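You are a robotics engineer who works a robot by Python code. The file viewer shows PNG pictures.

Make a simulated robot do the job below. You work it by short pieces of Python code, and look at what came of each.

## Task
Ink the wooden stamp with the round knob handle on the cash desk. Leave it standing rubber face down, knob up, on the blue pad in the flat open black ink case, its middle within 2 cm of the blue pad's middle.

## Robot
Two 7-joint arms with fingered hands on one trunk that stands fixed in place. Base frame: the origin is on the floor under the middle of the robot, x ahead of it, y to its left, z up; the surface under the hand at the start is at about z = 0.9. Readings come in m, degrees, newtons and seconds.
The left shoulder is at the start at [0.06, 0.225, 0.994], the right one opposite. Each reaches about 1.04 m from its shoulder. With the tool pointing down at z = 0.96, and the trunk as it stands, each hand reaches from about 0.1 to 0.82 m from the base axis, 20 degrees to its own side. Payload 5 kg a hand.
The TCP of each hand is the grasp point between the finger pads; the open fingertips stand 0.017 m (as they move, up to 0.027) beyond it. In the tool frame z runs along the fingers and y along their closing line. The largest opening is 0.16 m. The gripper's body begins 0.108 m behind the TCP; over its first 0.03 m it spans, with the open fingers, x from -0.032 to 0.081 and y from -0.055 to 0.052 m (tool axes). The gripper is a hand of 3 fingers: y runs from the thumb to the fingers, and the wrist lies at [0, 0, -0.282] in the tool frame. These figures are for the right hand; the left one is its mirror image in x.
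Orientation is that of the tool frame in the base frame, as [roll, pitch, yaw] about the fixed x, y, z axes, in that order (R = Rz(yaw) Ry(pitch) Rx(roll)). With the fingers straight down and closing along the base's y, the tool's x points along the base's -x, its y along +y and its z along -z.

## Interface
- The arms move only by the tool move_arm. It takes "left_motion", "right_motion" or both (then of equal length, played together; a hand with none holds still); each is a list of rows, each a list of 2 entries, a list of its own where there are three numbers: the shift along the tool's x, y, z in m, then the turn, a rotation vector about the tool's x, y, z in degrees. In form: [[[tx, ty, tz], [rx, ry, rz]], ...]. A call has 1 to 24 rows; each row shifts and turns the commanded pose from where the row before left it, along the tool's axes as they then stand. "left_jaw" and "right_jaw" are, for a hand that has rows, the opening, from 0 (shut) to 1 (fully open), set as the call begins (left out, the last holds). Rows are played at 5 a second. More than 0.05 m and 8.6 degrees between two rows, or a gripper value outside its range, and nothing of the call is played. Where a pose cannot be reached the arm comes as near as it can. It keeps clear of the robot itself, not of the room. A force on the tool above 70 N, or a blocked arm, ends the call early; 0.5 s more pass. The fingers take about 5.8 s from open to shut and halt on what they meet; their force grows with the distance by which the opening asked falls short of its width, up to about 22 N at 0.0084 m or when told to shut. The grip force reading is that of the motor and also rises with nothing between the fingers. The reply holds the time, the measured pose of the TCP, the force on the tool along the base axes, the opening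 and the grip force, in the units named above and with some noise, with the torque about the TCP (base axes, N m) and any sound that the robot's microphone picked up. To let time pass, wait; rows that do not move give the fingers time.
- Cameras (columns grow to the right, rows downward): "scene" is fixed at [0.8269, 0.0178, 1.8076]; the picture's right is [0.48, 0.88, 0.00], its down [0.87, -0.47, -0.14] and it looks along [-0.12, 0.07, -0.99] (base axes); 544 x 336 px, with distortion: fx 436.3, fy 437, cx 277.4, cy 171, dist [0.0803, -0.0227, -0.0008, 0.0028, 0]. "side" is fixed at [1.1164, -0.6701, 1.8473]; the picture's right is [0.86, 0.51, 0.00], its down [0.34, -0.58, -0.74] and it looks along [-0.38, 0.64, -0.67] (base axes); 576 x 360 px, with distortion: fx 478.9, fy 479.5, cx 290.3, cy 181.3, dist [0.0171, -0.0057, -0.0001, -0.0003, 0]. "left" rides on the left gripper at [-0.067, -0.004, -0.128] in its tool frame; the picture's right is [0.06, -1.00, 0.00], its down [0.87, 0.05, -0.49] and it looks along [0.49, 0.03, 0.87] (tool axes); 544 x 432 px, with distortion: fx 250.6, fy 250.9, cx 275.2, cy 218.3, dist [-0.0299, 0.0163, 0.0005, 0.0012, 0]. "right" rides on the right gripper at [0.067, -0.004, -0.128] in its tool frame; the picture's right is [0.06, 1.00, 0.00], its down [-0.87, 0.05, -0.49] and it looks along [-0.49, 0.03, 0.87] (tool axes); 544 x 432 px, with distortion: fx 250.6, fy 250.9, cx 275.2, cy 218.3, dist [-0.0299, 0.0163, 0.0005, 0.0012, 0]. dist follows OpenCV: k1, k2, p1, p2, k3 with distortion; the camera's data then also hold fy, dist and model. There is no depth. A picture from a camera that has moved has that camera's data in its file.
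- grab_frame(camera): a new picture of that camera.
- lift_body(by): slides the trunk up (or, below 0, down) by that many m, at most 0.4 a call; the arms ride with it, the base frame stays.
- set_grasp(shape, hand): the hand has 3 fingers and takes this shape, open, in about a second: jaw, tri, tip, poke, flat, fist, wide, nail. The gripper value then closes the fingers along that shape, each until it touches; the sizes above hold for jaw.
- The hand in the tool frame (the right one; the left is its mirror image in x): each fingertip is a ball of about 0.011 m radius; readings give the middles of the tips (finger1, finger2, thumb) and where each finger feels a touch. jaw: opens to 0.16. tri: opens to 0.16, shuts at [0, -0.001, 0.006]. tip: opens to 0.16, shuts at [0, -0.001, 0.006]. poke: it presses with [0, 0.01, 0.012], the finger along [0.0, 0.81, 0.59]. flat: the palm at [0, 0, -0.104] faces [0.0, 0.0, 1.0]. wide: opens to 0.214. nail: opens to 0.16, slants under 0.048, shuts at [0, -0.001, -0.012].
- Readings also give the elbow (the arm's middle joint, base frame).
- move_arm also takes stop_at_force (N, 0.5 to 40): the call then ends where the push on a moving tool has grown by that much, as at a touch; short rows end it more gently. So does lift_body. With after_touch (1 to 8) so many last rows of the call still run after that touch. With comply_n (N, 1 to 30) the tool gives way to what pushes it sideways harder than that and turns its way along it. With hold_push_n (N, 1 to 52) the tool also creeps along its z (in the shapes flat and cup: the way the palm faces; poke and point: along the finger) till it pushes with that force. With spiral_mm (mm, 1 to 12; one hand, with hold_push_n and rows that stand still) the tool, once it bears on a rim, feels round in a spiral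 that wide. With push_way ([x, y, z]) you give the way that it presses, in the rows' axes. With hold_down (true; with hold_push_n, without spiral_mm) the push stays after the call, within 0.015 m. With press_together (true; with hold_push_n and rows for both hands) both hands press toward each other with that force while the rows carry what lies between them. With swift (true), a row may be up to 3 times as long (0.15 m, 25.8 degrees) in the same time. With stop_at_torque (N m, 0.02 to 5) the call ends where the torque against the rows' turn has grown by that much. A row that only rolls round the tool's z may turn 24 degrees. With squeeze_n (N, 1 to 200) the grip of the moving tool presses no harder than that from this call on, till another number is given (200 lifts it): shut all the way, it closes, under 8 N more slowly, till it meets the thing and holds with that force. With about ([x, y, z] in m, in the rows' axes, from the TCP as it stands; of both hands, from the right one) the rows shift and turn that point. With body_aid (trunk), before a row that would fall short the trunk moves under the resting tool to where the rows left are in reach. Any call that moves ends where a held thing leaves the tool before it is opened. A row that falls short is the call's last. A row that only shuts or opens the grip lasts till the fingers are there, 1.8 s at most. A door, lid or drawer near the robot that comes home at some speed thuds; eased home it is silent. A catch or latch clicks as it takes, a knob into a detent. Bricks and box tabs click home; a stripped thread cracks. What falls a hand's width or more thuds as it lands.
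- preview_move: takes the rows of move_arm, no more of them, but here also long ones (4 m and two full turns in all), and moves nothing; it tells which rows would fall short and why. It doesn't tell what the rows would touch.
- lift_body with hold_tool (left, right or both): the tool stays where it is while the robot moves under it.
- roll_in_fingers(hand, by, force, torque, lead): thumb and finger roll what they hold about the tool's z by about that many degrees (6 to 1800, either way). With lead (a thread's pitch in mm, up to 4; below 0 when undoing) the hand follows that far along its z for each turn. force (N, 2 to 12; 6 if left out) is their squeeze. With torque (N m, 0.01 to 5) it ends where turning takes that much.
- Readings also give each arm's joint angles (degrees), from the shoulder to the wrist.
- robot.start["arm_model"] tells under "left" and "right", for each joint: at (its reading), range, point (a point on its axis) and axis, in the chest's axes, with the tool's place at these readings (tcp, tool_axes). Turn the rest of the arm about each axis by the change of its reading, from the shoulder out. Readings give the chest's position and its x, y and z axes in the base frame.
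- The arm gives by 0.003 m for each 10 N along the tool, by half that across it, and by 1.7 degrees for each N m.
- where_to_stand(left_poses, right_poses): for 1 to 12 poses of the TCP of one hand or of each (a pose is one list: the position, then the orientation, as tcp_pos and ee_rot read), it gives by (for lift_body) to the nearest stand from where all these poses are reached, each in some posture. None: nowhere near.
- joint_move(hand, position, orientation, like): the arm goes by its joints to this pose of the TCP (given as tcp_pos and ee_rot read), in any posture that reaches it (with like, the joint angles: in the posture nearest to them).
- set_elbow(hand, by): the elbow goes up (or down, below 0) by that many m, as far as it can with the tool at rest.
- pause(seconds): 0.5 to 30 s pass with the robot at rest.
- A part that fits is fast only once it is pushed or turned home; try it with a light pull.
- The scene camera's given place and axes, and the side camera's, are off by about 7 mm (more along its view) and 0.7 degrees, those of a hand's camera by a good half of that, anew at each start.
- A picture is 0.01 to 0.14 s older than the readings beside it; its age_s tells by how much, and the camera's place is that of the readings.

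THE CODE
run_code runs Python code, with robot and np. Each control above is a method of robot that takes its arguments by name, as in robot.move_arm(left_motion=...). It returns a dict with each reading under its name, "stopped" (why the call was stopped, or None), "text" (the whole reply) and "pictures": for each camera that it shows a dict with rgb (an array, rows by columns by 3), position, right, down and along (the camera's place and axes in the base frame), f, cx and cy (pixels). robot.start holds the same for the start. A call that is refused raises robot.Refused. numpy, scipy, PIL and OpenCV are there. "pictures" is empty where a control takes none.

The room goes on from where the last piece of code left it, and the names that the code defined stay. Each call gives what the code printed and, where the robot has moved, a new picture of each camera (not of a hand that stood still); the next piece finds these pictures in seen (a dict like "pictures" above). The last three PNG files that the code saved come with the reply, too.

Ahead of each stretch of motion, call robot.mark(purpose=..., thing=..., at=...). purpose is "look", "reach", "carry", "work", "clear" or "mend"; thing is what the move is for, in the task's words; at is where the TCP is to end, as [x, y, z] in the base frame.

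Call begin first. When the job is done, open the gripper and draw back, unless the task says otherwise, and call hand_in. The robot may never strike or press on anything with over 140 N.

Request:
begin()

```text
The code runs in /workdir/runs/start0.
t: 0.0
left_tcp_pos: [0.6495, 0.2573, 1.1842]
left_ee_rot: [-179.9, 0.0, -180.0]
left_ft_force: [0.3, 0.3, 0.8]
left_ft_torque: [-0.02, -0.01, 0.01]
left_opening: 0.1599
left_grasp_force: 0.0
left_shape: jaw
left_fingertips: [[-0.0149, 0.0908, 0.006], [0.0146, 0.0907, 0.0063], [-0.0001, -0.0925, 0.0056]]
left_joint angles: [-18.9, 43.3, -27.8, 23.0, -70.2, 158.0, 18.6]
left_elbow: [0.3507, 0.2413, 1.2736]
right_tcp_pos: [0.5879, -0.2431, 1.0962]
right_ee_rot: [179.9, 0.0, 180.0]
right_ft_force: [-0.5, -0.7, -0.4]
right_ft_torque: [0.0, -0.01, -0.03]
right_opening: 0.1599
right_grasp_force: 0.0
right_shape: jaw
right_fingertips: [[0.0147, 0.0903, 0.0071], [-0.0154, 0.0899, 0.0068], [-0.0005, -0.0922, 0.0045]]
right_joint angles: [-7.0, 21.8, 7.6, 73.2, -57.7, 109.9, -110.4]
right_elbow: [0.2462, -0.3209, 1.3424]
trunk travel left (down, up): [-0.382, 0.208]
chest position: [0.0, 0.0005, 0.9936]
chest axes: [[1.0, 0.0, -0.0001], [0.0, 1.0, 0.0], [0.0001, 0.0, 1.0]]
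at 0 s; pictures: scene, right, left, side
```

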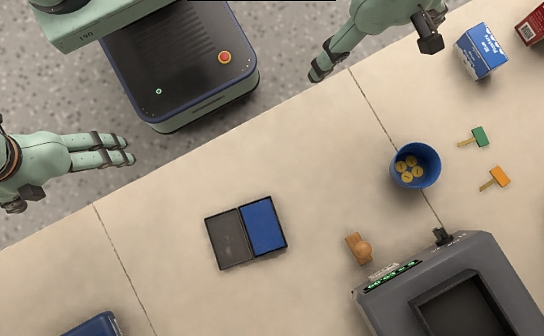

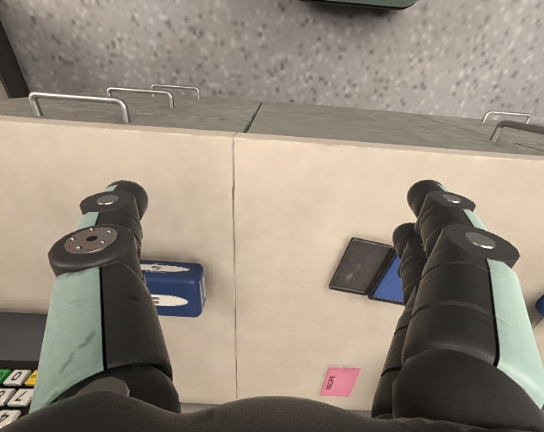

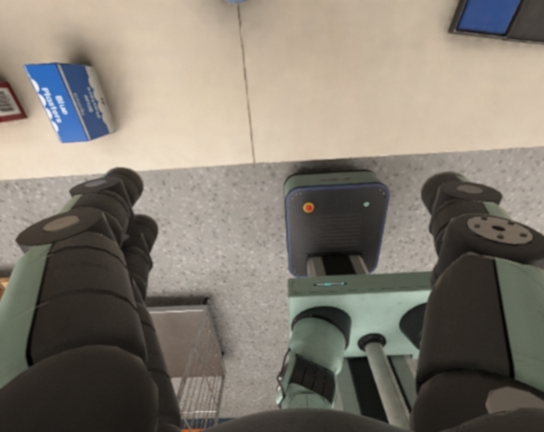

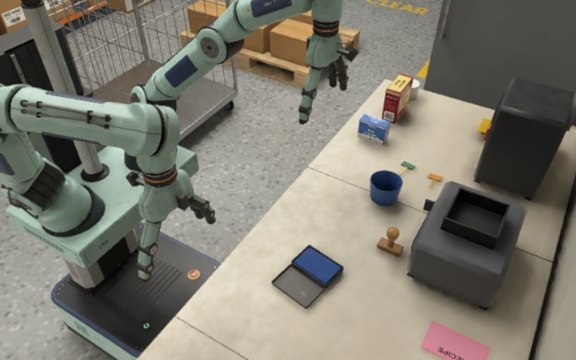

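```python
import cv2
from PIL import Image
S=robot.start
print(S.keys())
P=S['pictures']
for k,v in P.items():
    print(k,{a:b for a,b in v.items() if a!='rgb'})
def crop(p,box,name,s=8):
    im=Image.fromarray(np.asarray(p['rgb']).astype(np.uint8)).crop(box)
    im=im.resize((im.width*s,im.height*s),Image.BICUBIC); im.save(name)
crop(P['scene'],(325,210,425,300),'a.png',10)
crop(P['side'],(355,205,445,285),'b.png',10)
crop(P['scene'],(190,180,300,280),'c.png',9)
print(S['arm_model'])
```

```text
dict_keys(['stopped', 'text', 't', 'left_tcp_pos', 'left_ee_rot', 'left_ft_force', 'left_ft_torque', 'left_opening', 'left_grasp_force', 'left_shape', 'left_fingertips', 'left_joint angles', 'left_elbow', 'right_tcp_pos', 'right_ee_rot', 'right_ft_force', 'right_ft_torque', 'right_opening', 'right_grasp_force', 'right_shape', 'right_fingertips', 'right_joint angles', 'right_elbow', 'trunk travel left (down, up)', 'chest position', 'chest axes', 'pictures', 'arm_model'])
scene {'position': array([0.8269, 0.0178, 1.8076]), 'right': array([0.4775, 0.8786, 0.    ]), 'down': array([ 0.8704, -0.473 , -0.1368]), 'along': array([-0.1202,  0.0653, -0.9906]), 'f': 436.3, 'cx': 277.4, 'cy': 171.0, 'fy': 437.0, 'dist': array([ 0.0803, -0.0227, -0.0008,  0.0028,  0.    ]), 'model': 'radial', 'age_s': 0.018}
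right {'position': array([ 0.5213, -0.2491,  1.2239]), 'right': array([-6.100e-02,  9.981e-01,  9.000e-04]), 'down': array([0.8694, 0.0526, 0.4913]), 'along': array([ 0.4903,  0.0307, -0.871 ]), 'f': 250.6, 'cx': 275.2, 'cy': 218.3, 'fy': 250.9, 'dist': array([-0.0299,  0.0163,  0.0005,  0.0012,  0.    ]), 'model': 'radial', 'age_s': 0.028}
left {'position': array([0.7157, 0.2538, 1.3131]), 'right': array([-0.0621, -0.9981,  0.0022]), 'down': array([-0.8694,  0.0551,  0.4912]), 'along': array([-0.4903,  0.0286, -0.8711]), 'f': 250.6, 'cx': 275.2, 'cy': 218.3, 'fy': 250.9, 'dist': array([-0.0299,  0.0163,  0.0005,  0.0012,  0.    ]), 'model': 'radial', 'age_s': 0.045}
side {'position': array([ 1.1164, -0.6701,  1.8473]), 'right': array([0.8588, 0.5123, 0.    ]), 'down': array([ 0.3445, -0.5774, -0.7402]), 'along': array([-0.3792,  0.6357, -0.6724]), 'f': 478.9, 'cx': 290.3, 'cy': 181.3, 'fy': 479.5, 'dist': array([ 0.0171, -0.0057, -0.0001, -0.0003,  0.    ]), 'model': 'radial', 'age_s': 0.04}
{'left': {'at': [-18.86, 43.28, -27.8, 22.99, -70.19, 157.97, 18.6], 'range': [[-129.0, 129.0], [-84.0, 118.0], [-147.0, 147.0], [2.0, 147.0], [-164.0, 164.0], [-164.0, 164.0], [-172.0, 172.0]], 'point': [[0.0599, 0.1663, -0.1603], [0.0599, 0.2248, 0.0001], [0.1381, 0.2298, 0.0917], [0.35, 0.2419, 0.28], [0.4338, 0.2469, 0.3653], [0.6486, 0.2571, 0.4724], [0.6487, 0.257, 0.4024]], 'axis': [[-0.0001, 0.3429, 0.9394], [0.3233, 0.8889, -0.3245], [-0.6487, -0.0414, -0.7599], [-0.0352, 0.9991, -0.0244], [-0.8941, -0.0424, -0.4458], [-0.8213, 0.277, 0.4988], [-0.0011, 0.0017, 1.0]], 'slides': [False, False, False, False, False, False, False], 'tcp': [0.6489, 0.2566, 0.1907], 'tool_axes': [[-1.0, -0.0001, -0.0011], [-0.0001, 1.0, -0.0017], [0.0011, -0.0017, -1.0]]}, 'right': {'at': [-7.03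, 21.77, 7.56, 73.22, -57.69, 109.92, -110.38], 'range': [[-129.0, 129.0], [-84.0, 118.0], [-147.0, 147.0], [2.0, 147.0], [-164.0, 164.0], [-164.0, 164.0], [-172.0, 172.0]], 'point': [[0.0599, -0.1663, -0.1603], [0.0599, -0.2248, 0.0001], [0.1042, -0.258, 0.1071], [0.2426, -0.3218, 0.3466], [0.3554, -0.3067, 0.3832], [0.5875, -0.2442, 0.3846], [0.5875, -0.2442, 0.3146]], 'axis': [[0.0001, 0.3429, -0.9394], [-0.1225, 0.9323, 0.3403], [0.368, -0.2758, 0.888], [-0.2426, 0.8934, 0.378], [0.9656, 0.2598, 0.0057], [0.3025, 0.8117, -0.4997], [0.0003, 0.0004, -1.0]], 'slides': [False, False, False, False, False, False, False], 'tcp': [0.5875, -0.2441, 0.1029], 'tool_axes': [[-1.0, 0.001, -0.0003], [0.001, 1.0, 0.0004], [0.0003, 0.0004, -1.0]]}}
at 0 s; pictures: a.png, b.png, c.png
```

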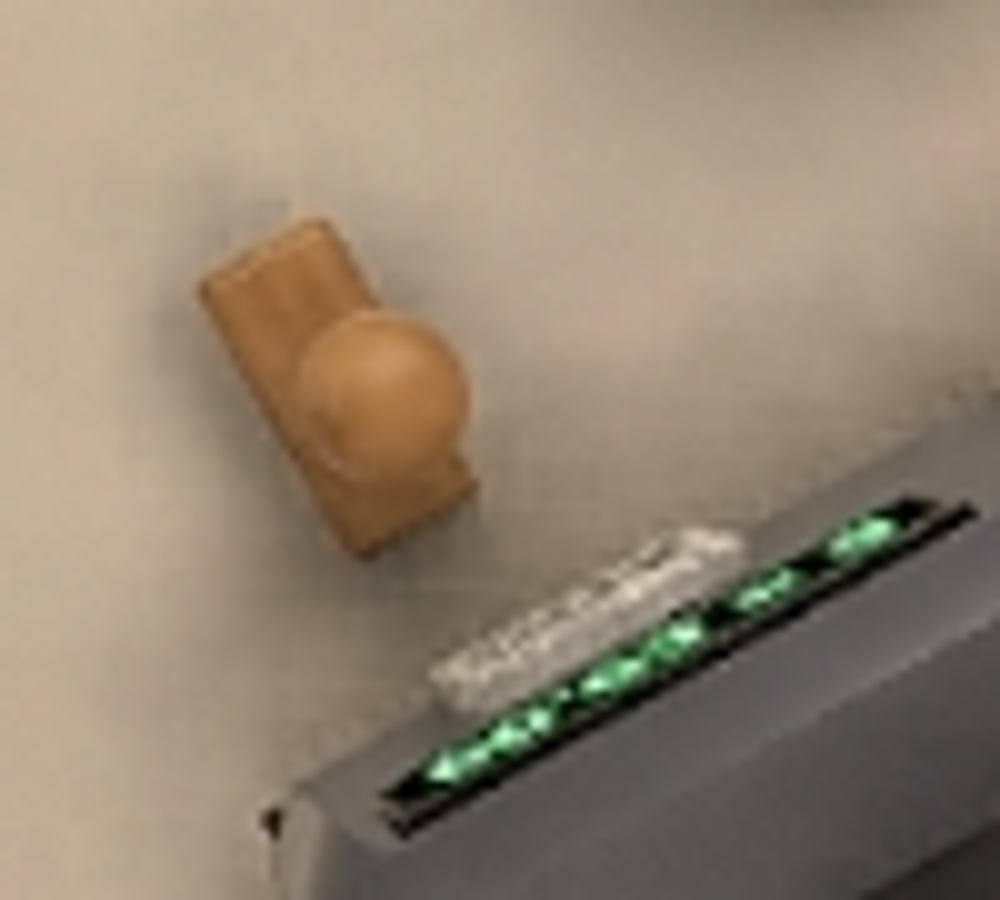

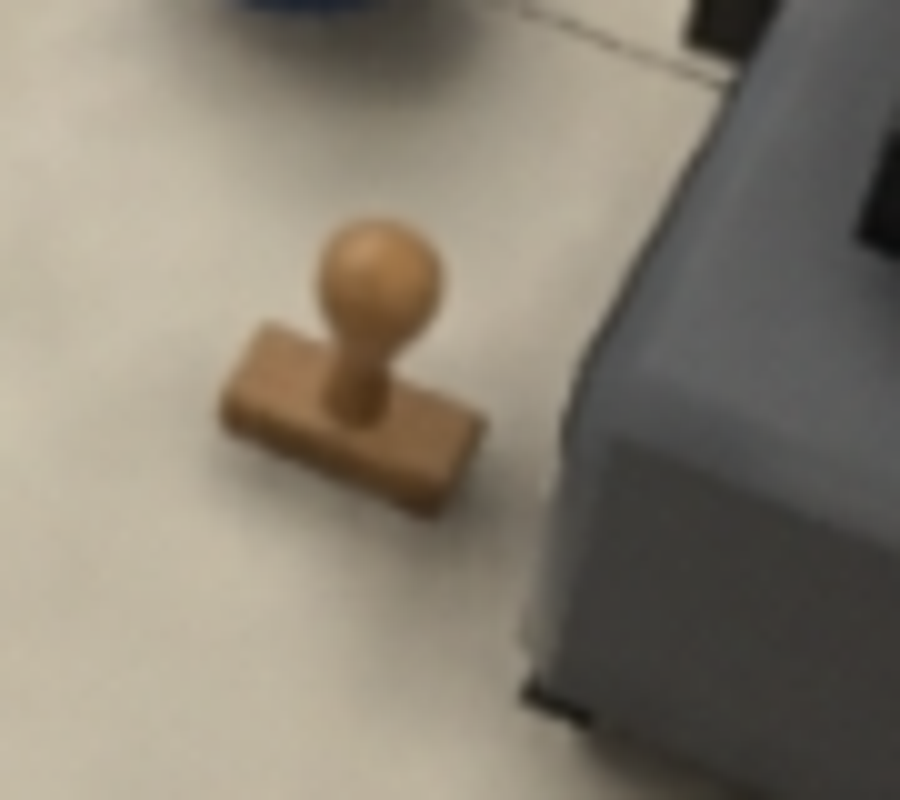

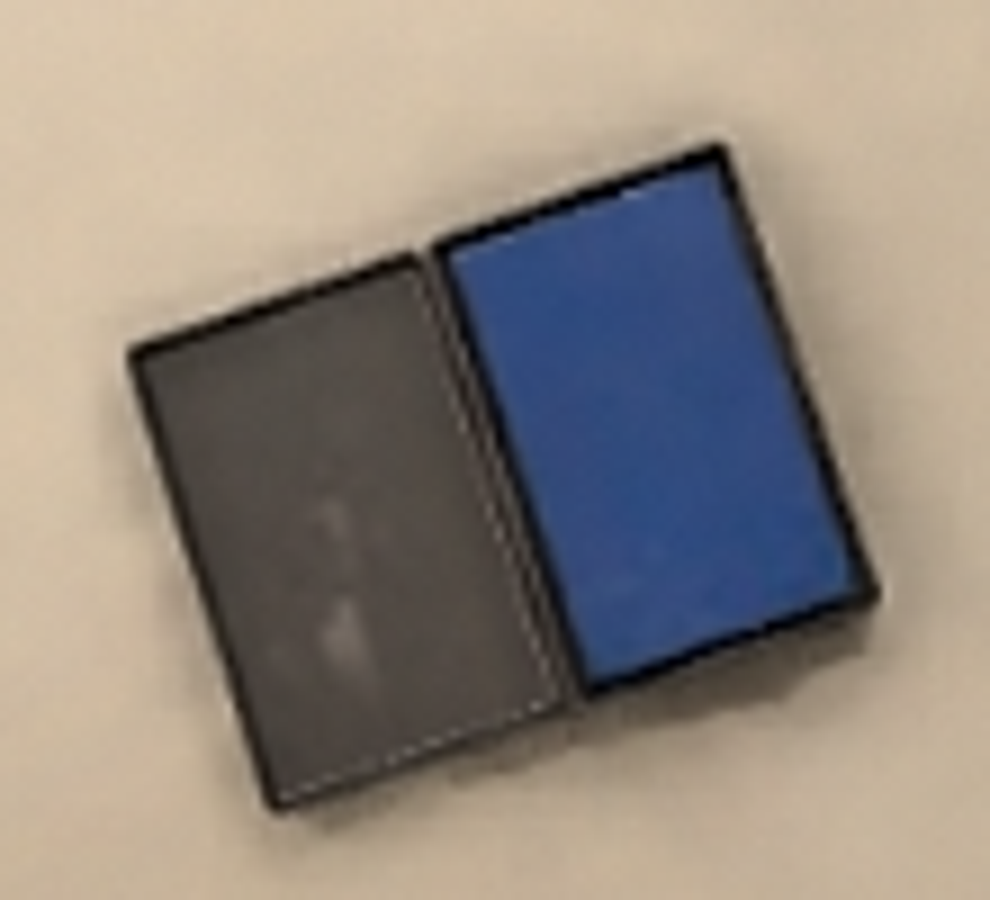

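```python
crop(P['side'],(262,235,352,315),'a.png',10)
crop(P['left'],(434,0,544,60),'b.png',9)
crop(P['right'],(320,225,420,315),'c.png',10)
```

```text
at 0 s; pictures: a.png, b.png, c.png
```

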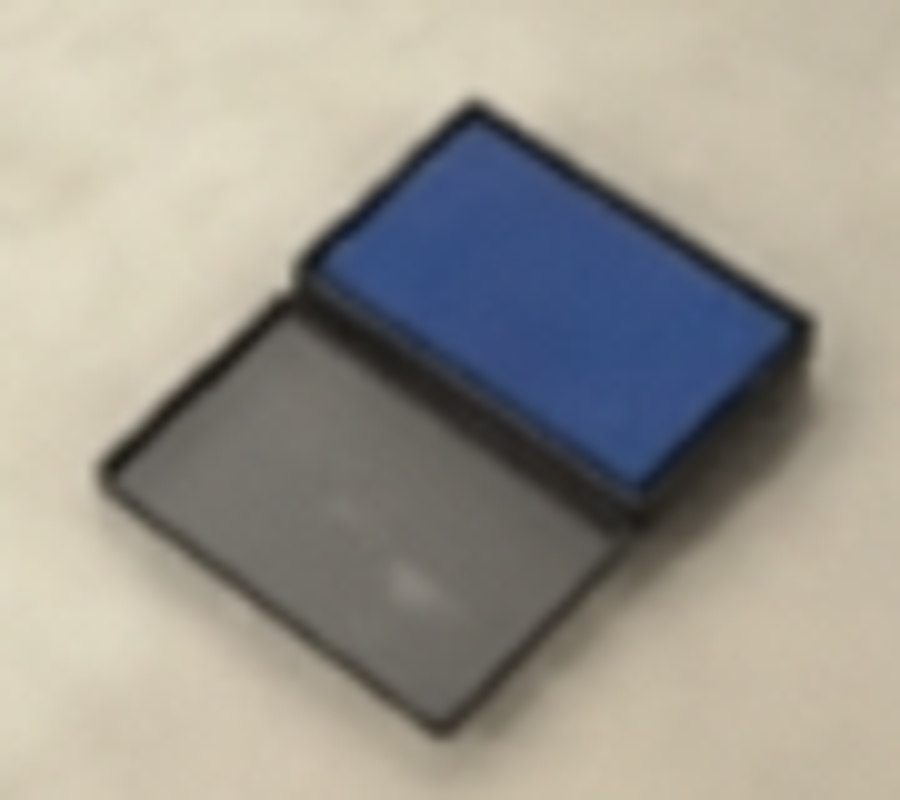

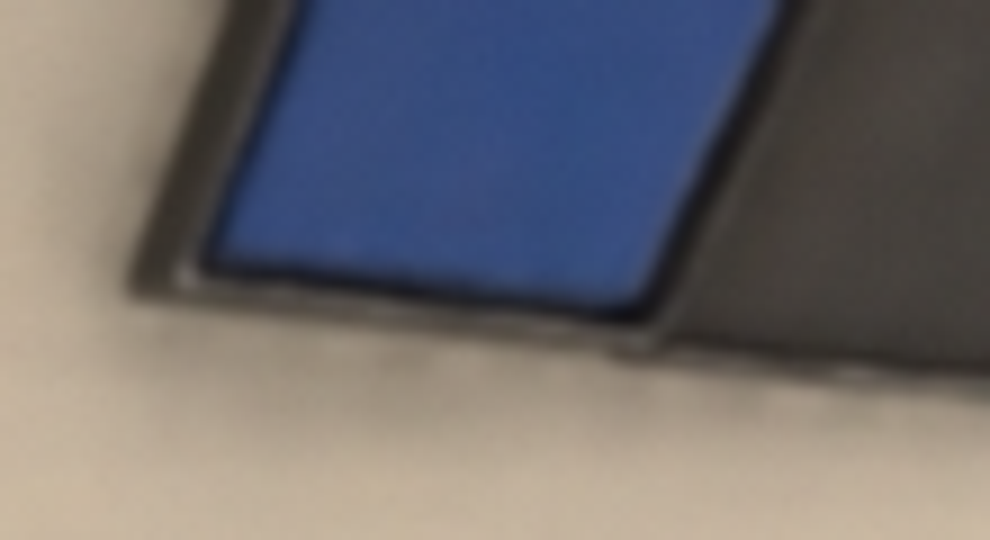

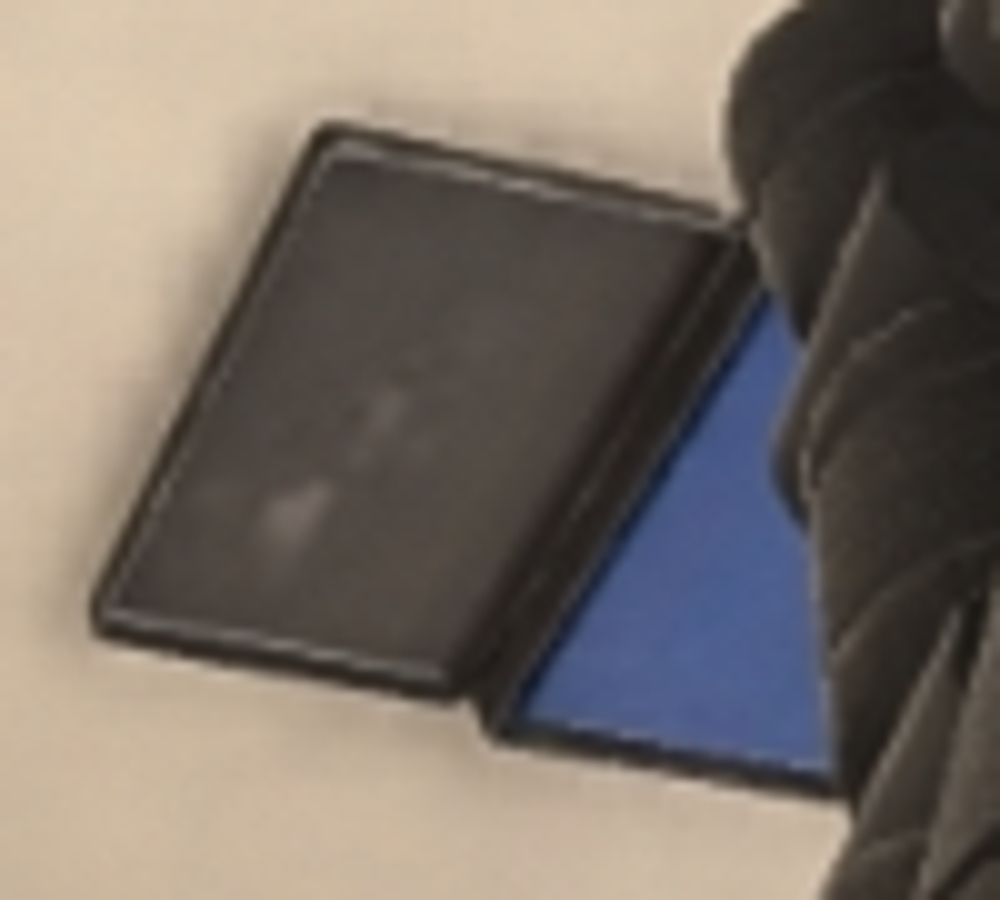

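```python
crop(P['side'],(350,150,550,330),'a.png',5)
crop(P['scene'],(324,130,544,336),'b.png',5)
crop(P['side'],(0,0,380,300),'c.png',3)
```

```text
at 0 s; pictures: a.png, b.png, c.png
```

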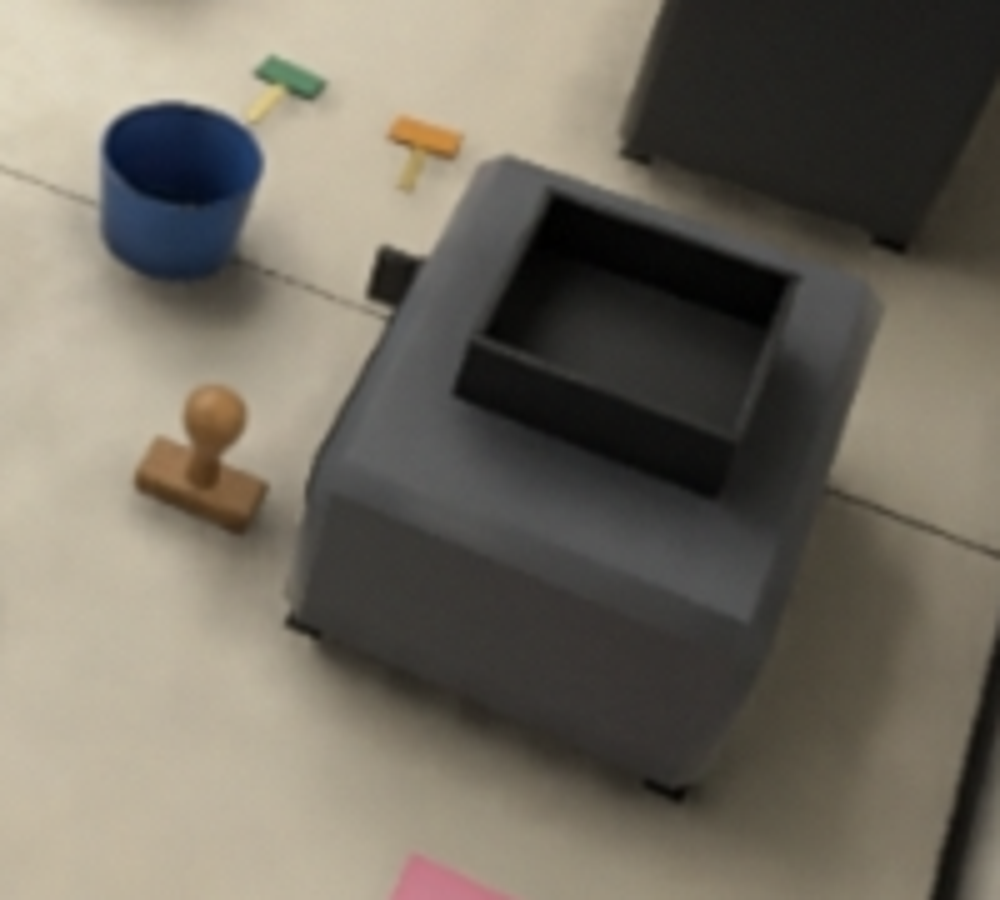

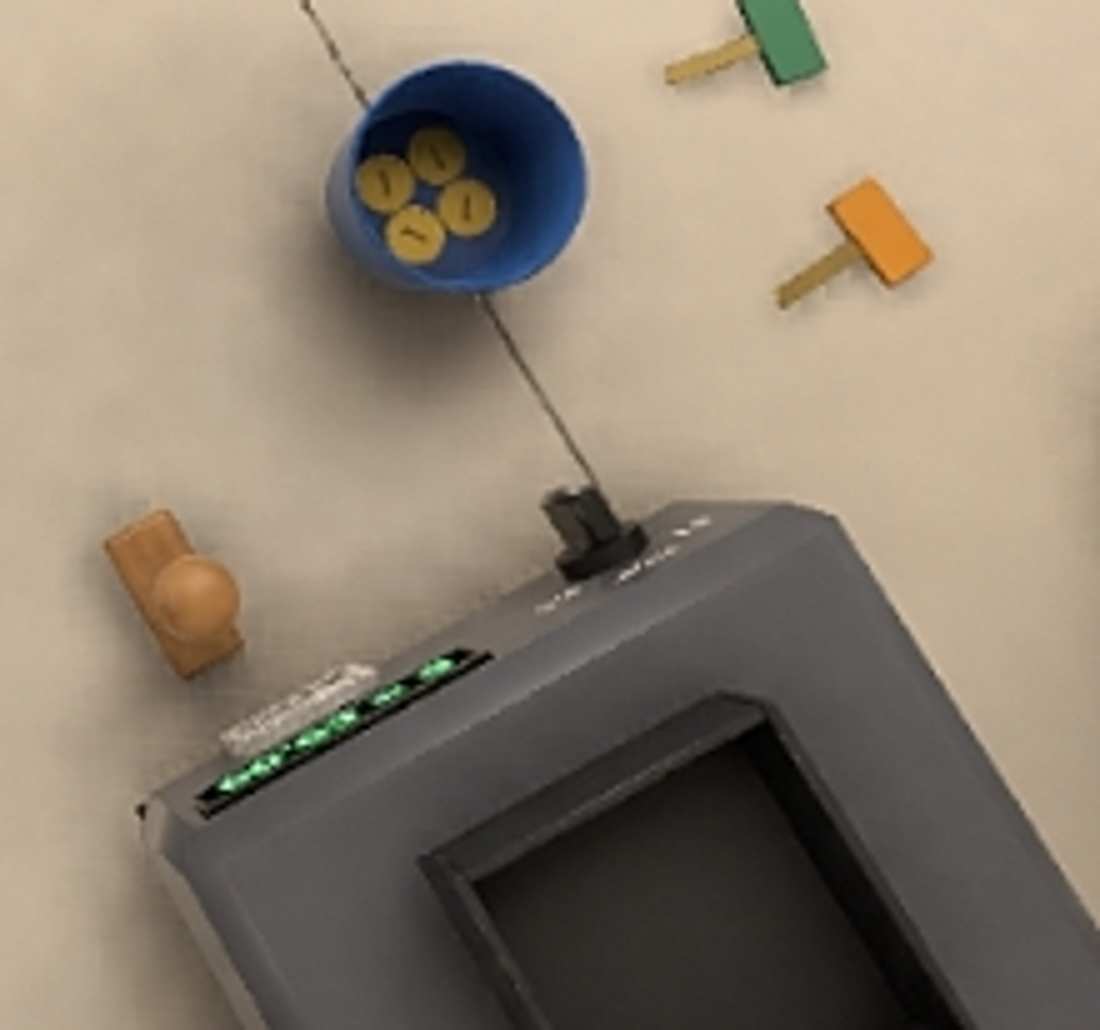

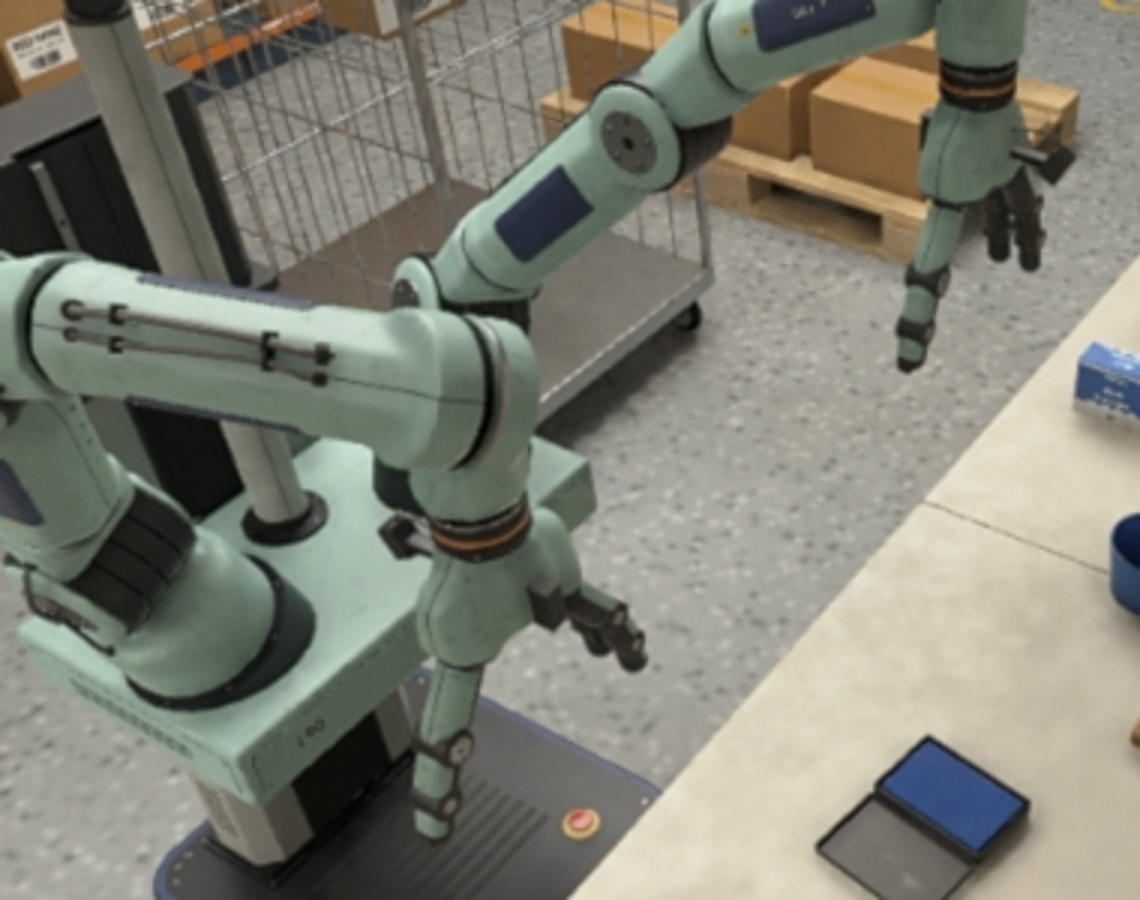

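```python
from scipy.spatial.transform import Rotation as Rot
np.set_printoptions(precision=4,suppress=True)
def Kof(p): return np.array([[p['f'],0,p['cx']],[0,p['fy'],p['cy']],[0,0,1.]])
def Rof(p): return np.array([p['right'],p['down'],p['along']])
def ray(p,uv):
    n=cv2.undistortPoints(np.array([[uv]],float),Kof(p),np.array(p['dist'],float))[0,0]
    d=Rof(p).T@np.array([n[0],n[1],1]); return np.array(p['position']),d/np.linalg.norm(d)
def proj(p,X):
    X=np.atleast_2d(X); c=(X-p['position'])@Rof(p).T
    return cv2.projectPoints(c,np.zeros(3),np.zeros(3),Kof(p),np.array(p['dist'],float))[0][:,0]
def tri(rs):
    A=np.zeros((3,3));b=np.zeros(3)
    for o,d in rs:
        M=np.eye(3)-np.outer(d,d);A+=M;b+=M@o
    X=np.linalg.solve(A,b)
    return X,np.array([np.linalg.norm(np.cross(X-o,d)) for o,d in rs])
def onz(p,uv,z):
    o,d=ray(p,uv);return o+d*(z-o[2])/d[2]
def c(x0,y0,s): return lambda u,v:(x0+u/s-.5,y0+v/s-.5)
sc=c(325,210,10); sd=c(355,205,10); scp=c(190,180,9); sdp=c(262,235,10); lp=c(434,0,9); rp=c(320,225,10)
scm=c(324,130,5); sdm=c(350,150,5)
obs={
'knob':dict(scene=sc(385,394),side=sd(380,280)),
'b_near_r':dict(scene=sc(200,288),side=sd(220,395)),
'b_near_l':dict(scene=sc(322,215),side=sd(270,320)),
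'b_far_l':dict(scene=sc(480,487),side=sd(488,420)),
'b_far_r':dict(scene=sc(362,560),side=sd(438,490)),
'pad_near_l':dict(scene=scp(712,167),side=sdp(477,122),left=lp(213,258)),
'pad_near_r':dict(scene=scp(452,260),side=sdp(320,270),left=lp(637,300)),
'pad_far_r':dict(scene=scp(595,680),side=sdp(635,488),right=rp(520,715)),
'pad_far_l':dict(scene=scp(853,585),side=sdp(792,328)),
'lid_near':dict(scene=scp(127,352),side=sdp(97,472),right=rp(322,122)),
'lid_far':dict(scene=scp(272,812),side=sdp(440,735),right=rp(92,625)),
'hop_near_r':dict(scene=scm(465,875),side=sdm(472,338)),
'hop_near_l':dict(scene=scm(770,708),side=sdm(550,190)),
'foot':dict(scene=scm(140,808),side=sdm(288,622)),
'mach_top_r':dict(scene=scm(222,875),side=sdm(345,460)),
'cup_top':dict(scene=scm(470,170),side=sdm(183,155)),
}
X={}
for k,o in obs.items():
    X[k],e=tri([ray(P[a],uv) for a,uv in o.items()]); print(k,X[k],e, tri([ray(P[a],o[a]) for a in ('scene','side')])[0])
```

```text
knob [0.9303 0.1446 0.9539] [0.0038 0.0038] [0.9303 0.1446 0.9539]
b_near_r [0.9002 0.1294 0.9071] [0.0039 0.0039] [0.9002 0.1294 0.9071]
b_near_l [0.9002 0.1589 0.9071] [0.0028 0.0028] [0.9002 0.1589 0.9071]
b_far_l [0.9612 0.1594 0.9042] [0.0039 0.0039] [0.9612 0.1594 0.9042]
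b_far_r [0.9605 0.1303 0.9067] [0.0056 0.0056] [0.9605 0.1303 0.9067]
pad_near_l [0.7582 0.026  0.922 ] [0.0082 0.0044 0.0055] [0.7559 0.0333 0.9062]
pad_near_r [ 0.7487 -0.0346  0.9223] [0.0075 0.0042 0.0049] [ 0.7463 -0.0291  0.908 ]
pad_far_r [ 0.8454 -0.0499  0.9075] [0.0065 0.0052 0.0083] [ 0.8437 -0.0452  0.9069]
pad_far_l [0.8537 0.0163 0.9063] [0.0031 0.0031] [0.8537 0.0163 0.9063]
lid_near [ 0.7295 -0.1084  0.8995] [0.0049 0.0052 0.0081] [ 0.7289 -0.1044  0.9021]
lid_far [ 0.8359 -0.1276  0.9002] [0.0063 0.0046 0.0076] [ 0.8348 -0.1232  0.8996]
hop_near_r [1.0351 0.1605 1.0524] [0.0053 0.0053] [1.0351 0.1605 1.0524]
hop_near_l [1.0364 0.2764 1.0526] [0.0047 0.0047] [1.0364 0.2764 1.0526]
foot [0.9986 0.0909 0.8944] [0.0038 0.0038] [0.9986 0.0909 0.8944]
mach_top_r [1.0059 0.0937 1.0167] [0.0058 0.0058] [1.0059 0.0937 1.0167]
cup_top [0.8392 0.3239 0.946 ] [0.0026 0.0026] [0.8392 0.3239 0.946 ]
at 0 s; pictures: none, as the robot has not moved
```

```python
def Rtool(tilt,yaw):
    R0=np.diag([-1.,1,-1])
    return Rot.from_euler('z',yaw,degrees=True).as_matrix()@Rot.from_euler('y',-tilt,degrees=True).as_matrix()@R0
def pose(r): return np.array(r['left_tcp_pos']),Rot.from_euler('xyz',r['left_ee_rot'],degrees=True).as_matrix()
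def rows_from(p0,R0,poses):
    rows=[]
    for p,R in poses:
        rows.append([(R0.T@(p-p0)).tolist(),Rot.from_matrix(R0.T@R).as_rotvec(degrees=True).tolist()]);p0,R0=p,R
    return rows
def ease(t): return t*t*(3-2*t)
def bez(pts,t):
    pts=[np.array(p,float) for p in pts]
    while len(pts)>1: pts=[a*(1-t)+b*t for a,b in zip(pts[:-1],pts[1:])]
    return pts[0]
def path(pts,R0,R1,n,e=ease):
    rv=Rot.from_matrix(R0.T@R1).as_rotvec()
    return [(bez(pts,e(i/n)),R0@Rot.from_rotvec(rv*e(i/n)).as_matrix()) for i in range(1,n+1)]
Rg=Rtool(43,0); print(Rg)
knob=X['knob'].copy()
p0,R0=pose(S)
pre=knob-0.075*Rg[:,2]
ps=path([p0,pre-0.10*Rg[:,2],pre],R0,Rg,14)
rows=rows_from(p0,R0,ps)
print(max(np.linalg.norm(r[0]) for r in rows),max(np.linalg.norm(r[1]) for r in rows))
Rp=Rtool(43,-10)
ext=[(knob,Rg),(knob+[0,0,.05],Rg),(np.array([.8,-.006,1.02]),Rp),(np.array([.8,-.006,.965]),Rp),(np.array([.8,-.006,.965])-.12*Rp[:,2],Rp)]
print(robot.preview_move(left_motion=rows_from(p0,R0,ps+ext))['text'])
```

```text
[[-0.7314  0.      0.682 ]
 [ 0.      1.      0.    ]
 [-0.682   0.     -0.7314]]
0.035808761267900675 4.575813536671365
every row is in reach
left fingertips at the last pose, as now bent (base frame): [[0.75, 0.094, 1.059], [0.728, 0.098, 1.038], [0.706, -0.084, 1.049]]
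at 0 s; pictures: scene, side
```

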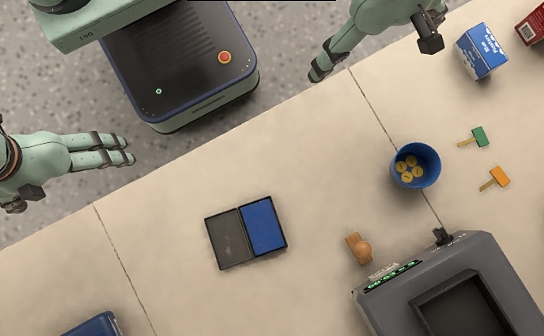

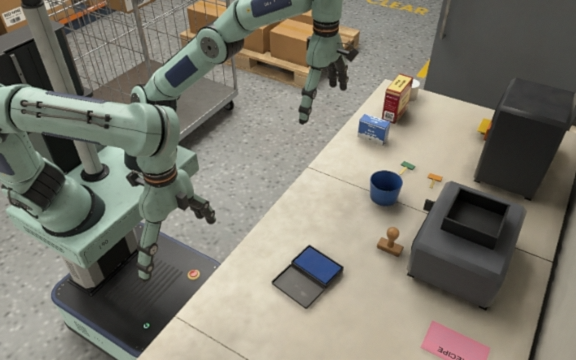

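```python
robot.mark(purpose="reach",thing="wooden stamp",at=knob.tolist())
r=robot.move_arm(left_motion=rows,left_jaw=0.42)
print(r['text'])
```

```text
t: 3.3
left_tcp_pos: [0.8775, 0.1432, 1.0101]
left_ee_rot: [-180.0, 43.0, -179.9]
left_ft_force: [0.2, -0.8, 0.0]
left_ft_torque: [0.01, -0.01, 0.02]
left_opening: 0.0669
left_grasp_force: 0.0
left_shape: jaw
left_fingertips: [[-0.0153, 0.0444, 0.0059], [0.0149, 0.0443, 0.0062], [0.0, -0.0456, 0.005]]
left_joint angles: [-22.2, 43.3, -15.7, 68.4, -36.3, 37.3, 105.1]
left_elbow: [0.3438, 0.2188, 1.2777]
right_tcp_pos: [0.5879, -0.2433, 1.0961]
right_ee_rot: [179.9, 0.0, 180.0]
right_ft_force: [0.3, -1.0, -0.8]
right_ft_torque: [-0.02, -0.05, -0.01]
right_opening: 0.1599
right_grasp_force: 0.0
right_shape: jaw
right_fingertips: [[0.0147, 0.0903, 0.0071], [-0.0154, 0.0899, 0.0068], [-0.0005, -0.0922, 0.0045]]
right_joint angles: [-7.0, 21.8, 7.5, 73.2, -57.7, 109.9, -110.4]
right_elbow: [0.2462, -0.3209, 1.3424]
left joints allow a turn about the tool's z of: [290.0, -130.0]
trunk travel left (down, up): [-0.382, 0.208]
chest position: [-0.0001, 0.0003, 0.9936]
chest axes: [[1.0, 0.0, 0.0], [0.0, 1.0, 0.0002], [0.0, -0.0002, 1.0]]
at 3 s; pictures: scene, left, side
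```

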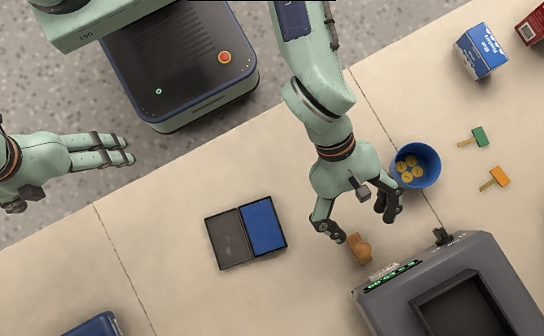

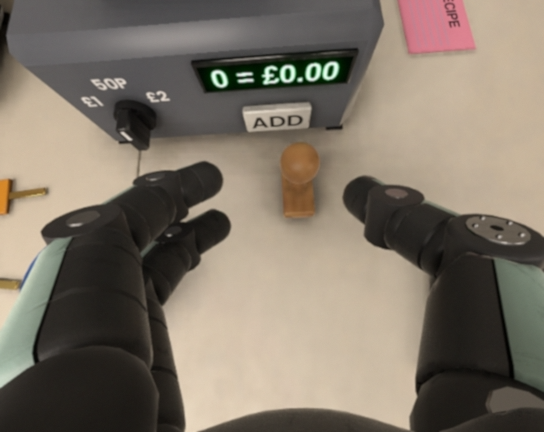

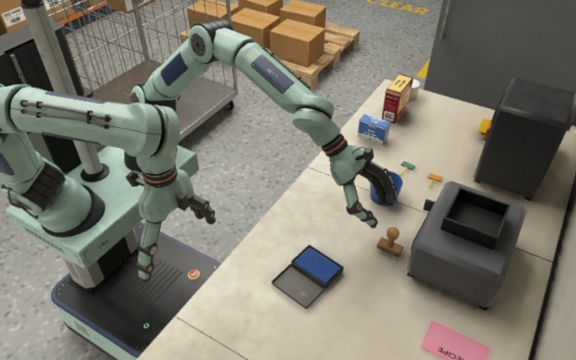

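```python
Q=dict(seen); r1=r
p1,R1=pose(r)
tips=p1+np.array(r['left_fingertips'])@R1.T
print(tips)
from PIL import ImageDraw
def over(p,box,name,s,balls):
    im=Image.fromarray(np.asarray(p['rgb']).astype(np.uint8)).crop(box)
    im=im.resize((im.width*s,im.height*s),Image.BICUBIC); d=ImageDraw.Draw(im)
    for C,rad in balls:
        v=C-p['position'];D=np.linalg.norm(v);v/=D
        a=np.cross(v,[1,0,0]);a/=np.linalg.norm(a);b=np.cross(v,a)
        rr=rad/np.sqrt(1-(rad/D)**2)
        uv=proj(p,np.array([C+rr*(np.cos(t)*a+np.sin(t)*b) for t in np.linspace(0,2*np.pi,40)]))
        d.line([tuple((q+.5-box[:2])*s) for q in uv],fill=(255,0,0),width=1)
    im.save(name)
B=[(t,.011) for t in tips]+[(knob,.0165)]
over(Q['left'],(170,120,400,260),'a.png',5,B)
over(Q['scene'],(300,180,410,280),'b.png',9,B)
over(Q['side'],(335,170,425,265),'c.png',10,B)
```

```text
[[0.8926 0.1876 1.0162]
 [0.8708 0.1875 0.9954]
 [0.881  0.0976 1.0064]]
at 3 s; pictures: a.png, b.png, c.png
```

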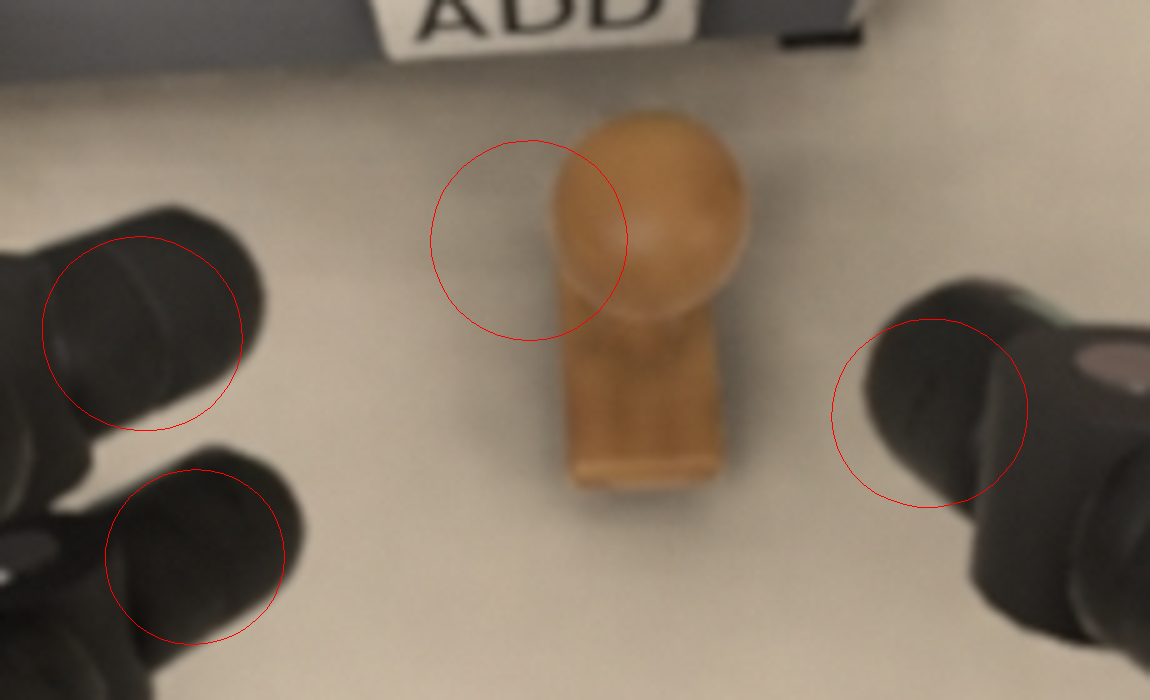

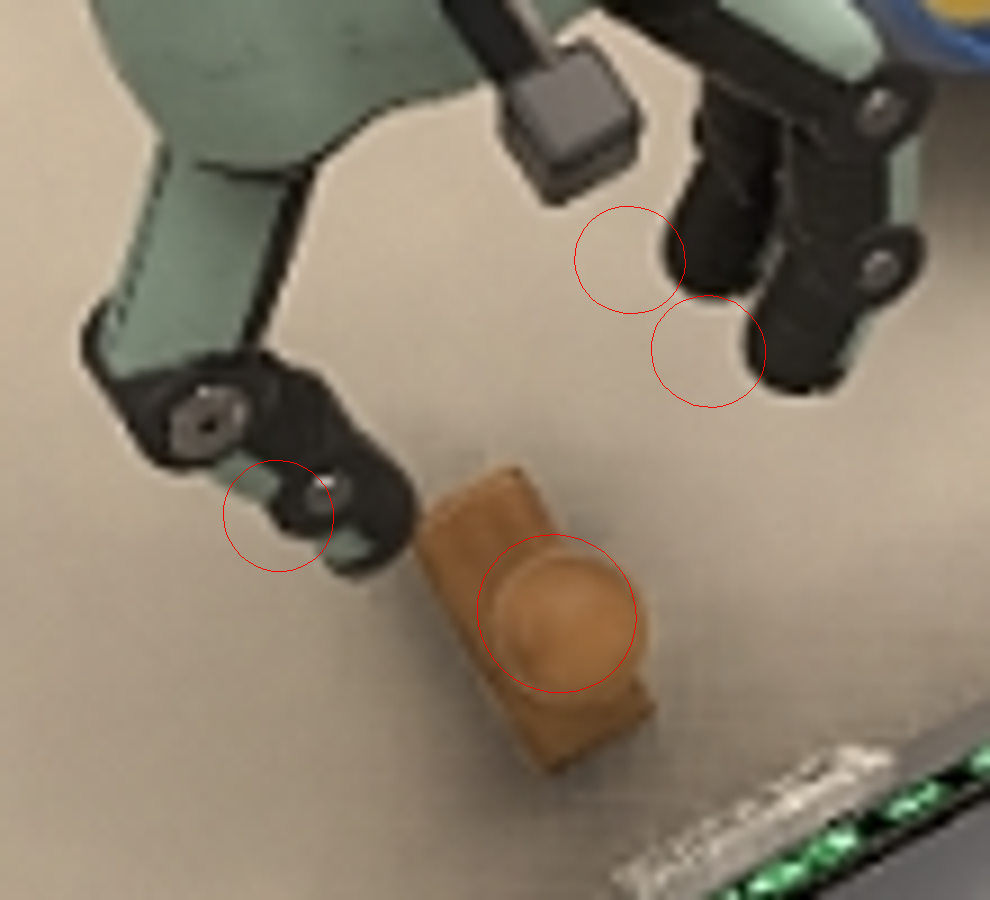

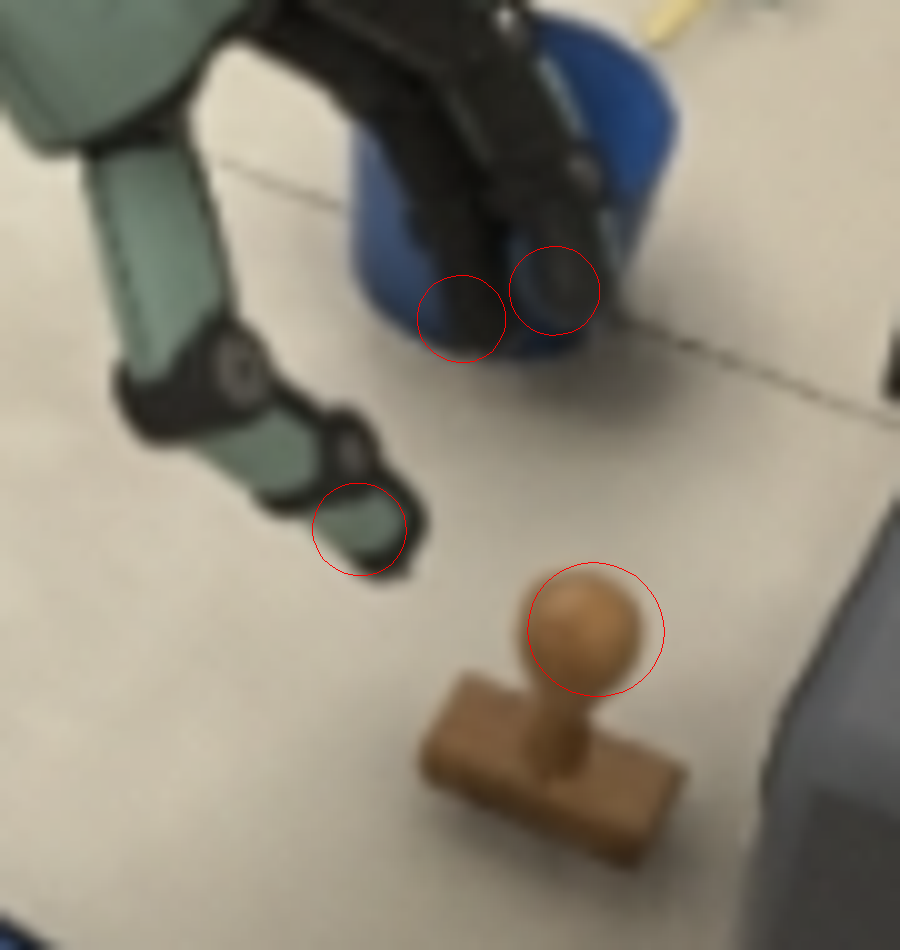

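```python
from scipy.optimize import least_squares
la=c(170,120,5); sb=c(300,180,9); sdc=c(335,170,10)
views={'scene':('scene',P['scene']),'side':('side',P['side']),'left':('left',P['left']),'right':('right',P['right']),'left1':('left',Q['left'])}
obs2={k:dict(v) for k,v in obs.items() if k not in('cup_top','mach_top_r','b_far_r')}
obs2['knob']['left1']=la(651,213)
obs2['b_near_r']['left1']=la(724,466)
obs2['b_near_l']['left1']=la(568,470)
obs2['foot']['left1']=la(862,45)
known=[('left1',tips[0],la(164,305),2),('left1',tips[1],la(215,534),2),('left1',tips[2],la(962,378),2),
('scene',tips[0],sb(802,340),.7),('scene',tips[1],sb(720,246),.7),('scene',tips[2],sb(362,516),.7),
('side',tips[2],sdc(382,532),.7),('side',tips[0],sdc(578,292),1.2),('side',tips[1],sdc(483,316),1.5)]
cams=['scene','side','left','right']; names=list(obs2)
def corr(p,d):
    q=dict(p);R=Rof(p);q['position']=p['position']+R.T@d[:3]
    R2=Rot.from_rotvec(d[3:]).as_matrix()@R;q['right'],q['down'],q['along']=R2;return q
def solve():
    names=list(obs2)
    def res(x):
        D=dict(zip(cams,x[:24].reshape(4,6)));Y=dict(zip(names,x[24:].reshape(-1,3)))
        V={k:corr(p,D[cn]) for k,(cn,p) in views.items()};o=[]
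        for cn in cams:
            s=1 if cn in('scene','side') else .55
            o+=list(D[cn]/(s*np.array([.006,.006,.01,.01,.01,.01])))
        for k in names:
            for v,uv in obs2[k].items(): o+=list((proj(V[v],Y[k])[0]-uv)/(.4 if k=='knob' else .7))
        for v,Xk,uv,s in known: o+=list((proj(V[v],Xk)[0]-uv)/s)
        return np.array(o)
    x0=np.r_[np.zeros(24),np.concatenate([X[k] for k in names])]
    f=least_squares(res,x0,x_scale=.01)
    sd_=np.sqrt(np.diag(np.linalg.inv(f.jac.T@f.jac)))[24:].reshape(-1,3)
    print('cost',f.cost,len(f.fun)-len(x0),np.abs(f.fun).max())
    D=dict(zip(cams,f.x[:24].reshape(4,6)));Y=dict(zip(names,f.x[24:].reshape(-1,3)))
    for k,s in zip(names,sd_): print(k,Y[k],s)
    print(D);return D,Y
D,Y=solve()
for v,dia in (('scene',17.2),('side',12.3),('left1',39.4)):
    p=corr(views[v][1],D[views[v][0]]); print(v,dia/p['f']*((Y['knob']-p['position'])@p['along']))
B=[(t,.011) for t in tips]+[(Y['knob'],.0165)]
over(corr(Q['left'],D['left']),(170,120,400,260),'a.png',5,B)
over(corr(Q['scene'],D['scene']),(300,180,410,280),'b.png',9,B)
over(corr(Q['side'],D['side']),(335,170,425,265),'c.png',10,B)
```

```text
cost 8.145385801161106 49 1.2457939643126437
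knob [0.9245 0.128  0.9656] [0.0008 0.0006 0.0018]
b_near_r [0.8951 0.1139 0.9185] [0.0009 0.0008 0.0027]
b_near_l [0.8956 0.1429 0.9193] [0.001  0.0009 0.003 ]
b_far_l [0.9548 0.1421 0.9169] [0.0013 0.0018 0.0039]
pad_near_l [0.7529 0.0203 0.917 ] [0.0013 0.0014 0.0029]
pad_near_r [ 0.7434 -0.0405  0.9178] [0.0014 0.0016 0.003 ]
pad_far_r [ 0.8391 -0.0569  0.9166] [0.0015 0.0017 0.0032]
pad_far_l [0.8489 0.0034 0.9167] [0.0014 0.0017 0.0038]
lid_near [ 0.7248 -0.1145  0.9086] [0.0017 0.0019 0.0034]
lid_far [ 0.8299 -0.1329  0.9086] [0.0017 0.0018 0.0032]
hop_near_r [1.0277 0.1444 1.0616] [0.0015 0.0017 0.0033]
hop_near_l [1.0287 0.256  1.0634] [0.0017 0.0023 0.004 ]
foot [0.9908 0.0753 0.9046] [0.0013 0.001  0.0023]
{'scene': array([-0.0069,  0.0008,  0.0118,  0.0015,  0.009 , -0.008 ]), 'side': array([-0.0003, -0.0001, -0.002 ,  0.0006,  0.0049,  0.0004]), 'left': array([-0.0026,  0.003 ,  0.0021,  0.0021,  0.0011, -0.0004]), 'right': array([ 0.0031,  0.0006, -0.0029,  0.0004, -0.0037,  0.0002])}
scene 0.03219236210761754
side 0.030148639653449334
left1 0.030726352208789328
at 3 s; pictures: a.png, b.png, c.png
```

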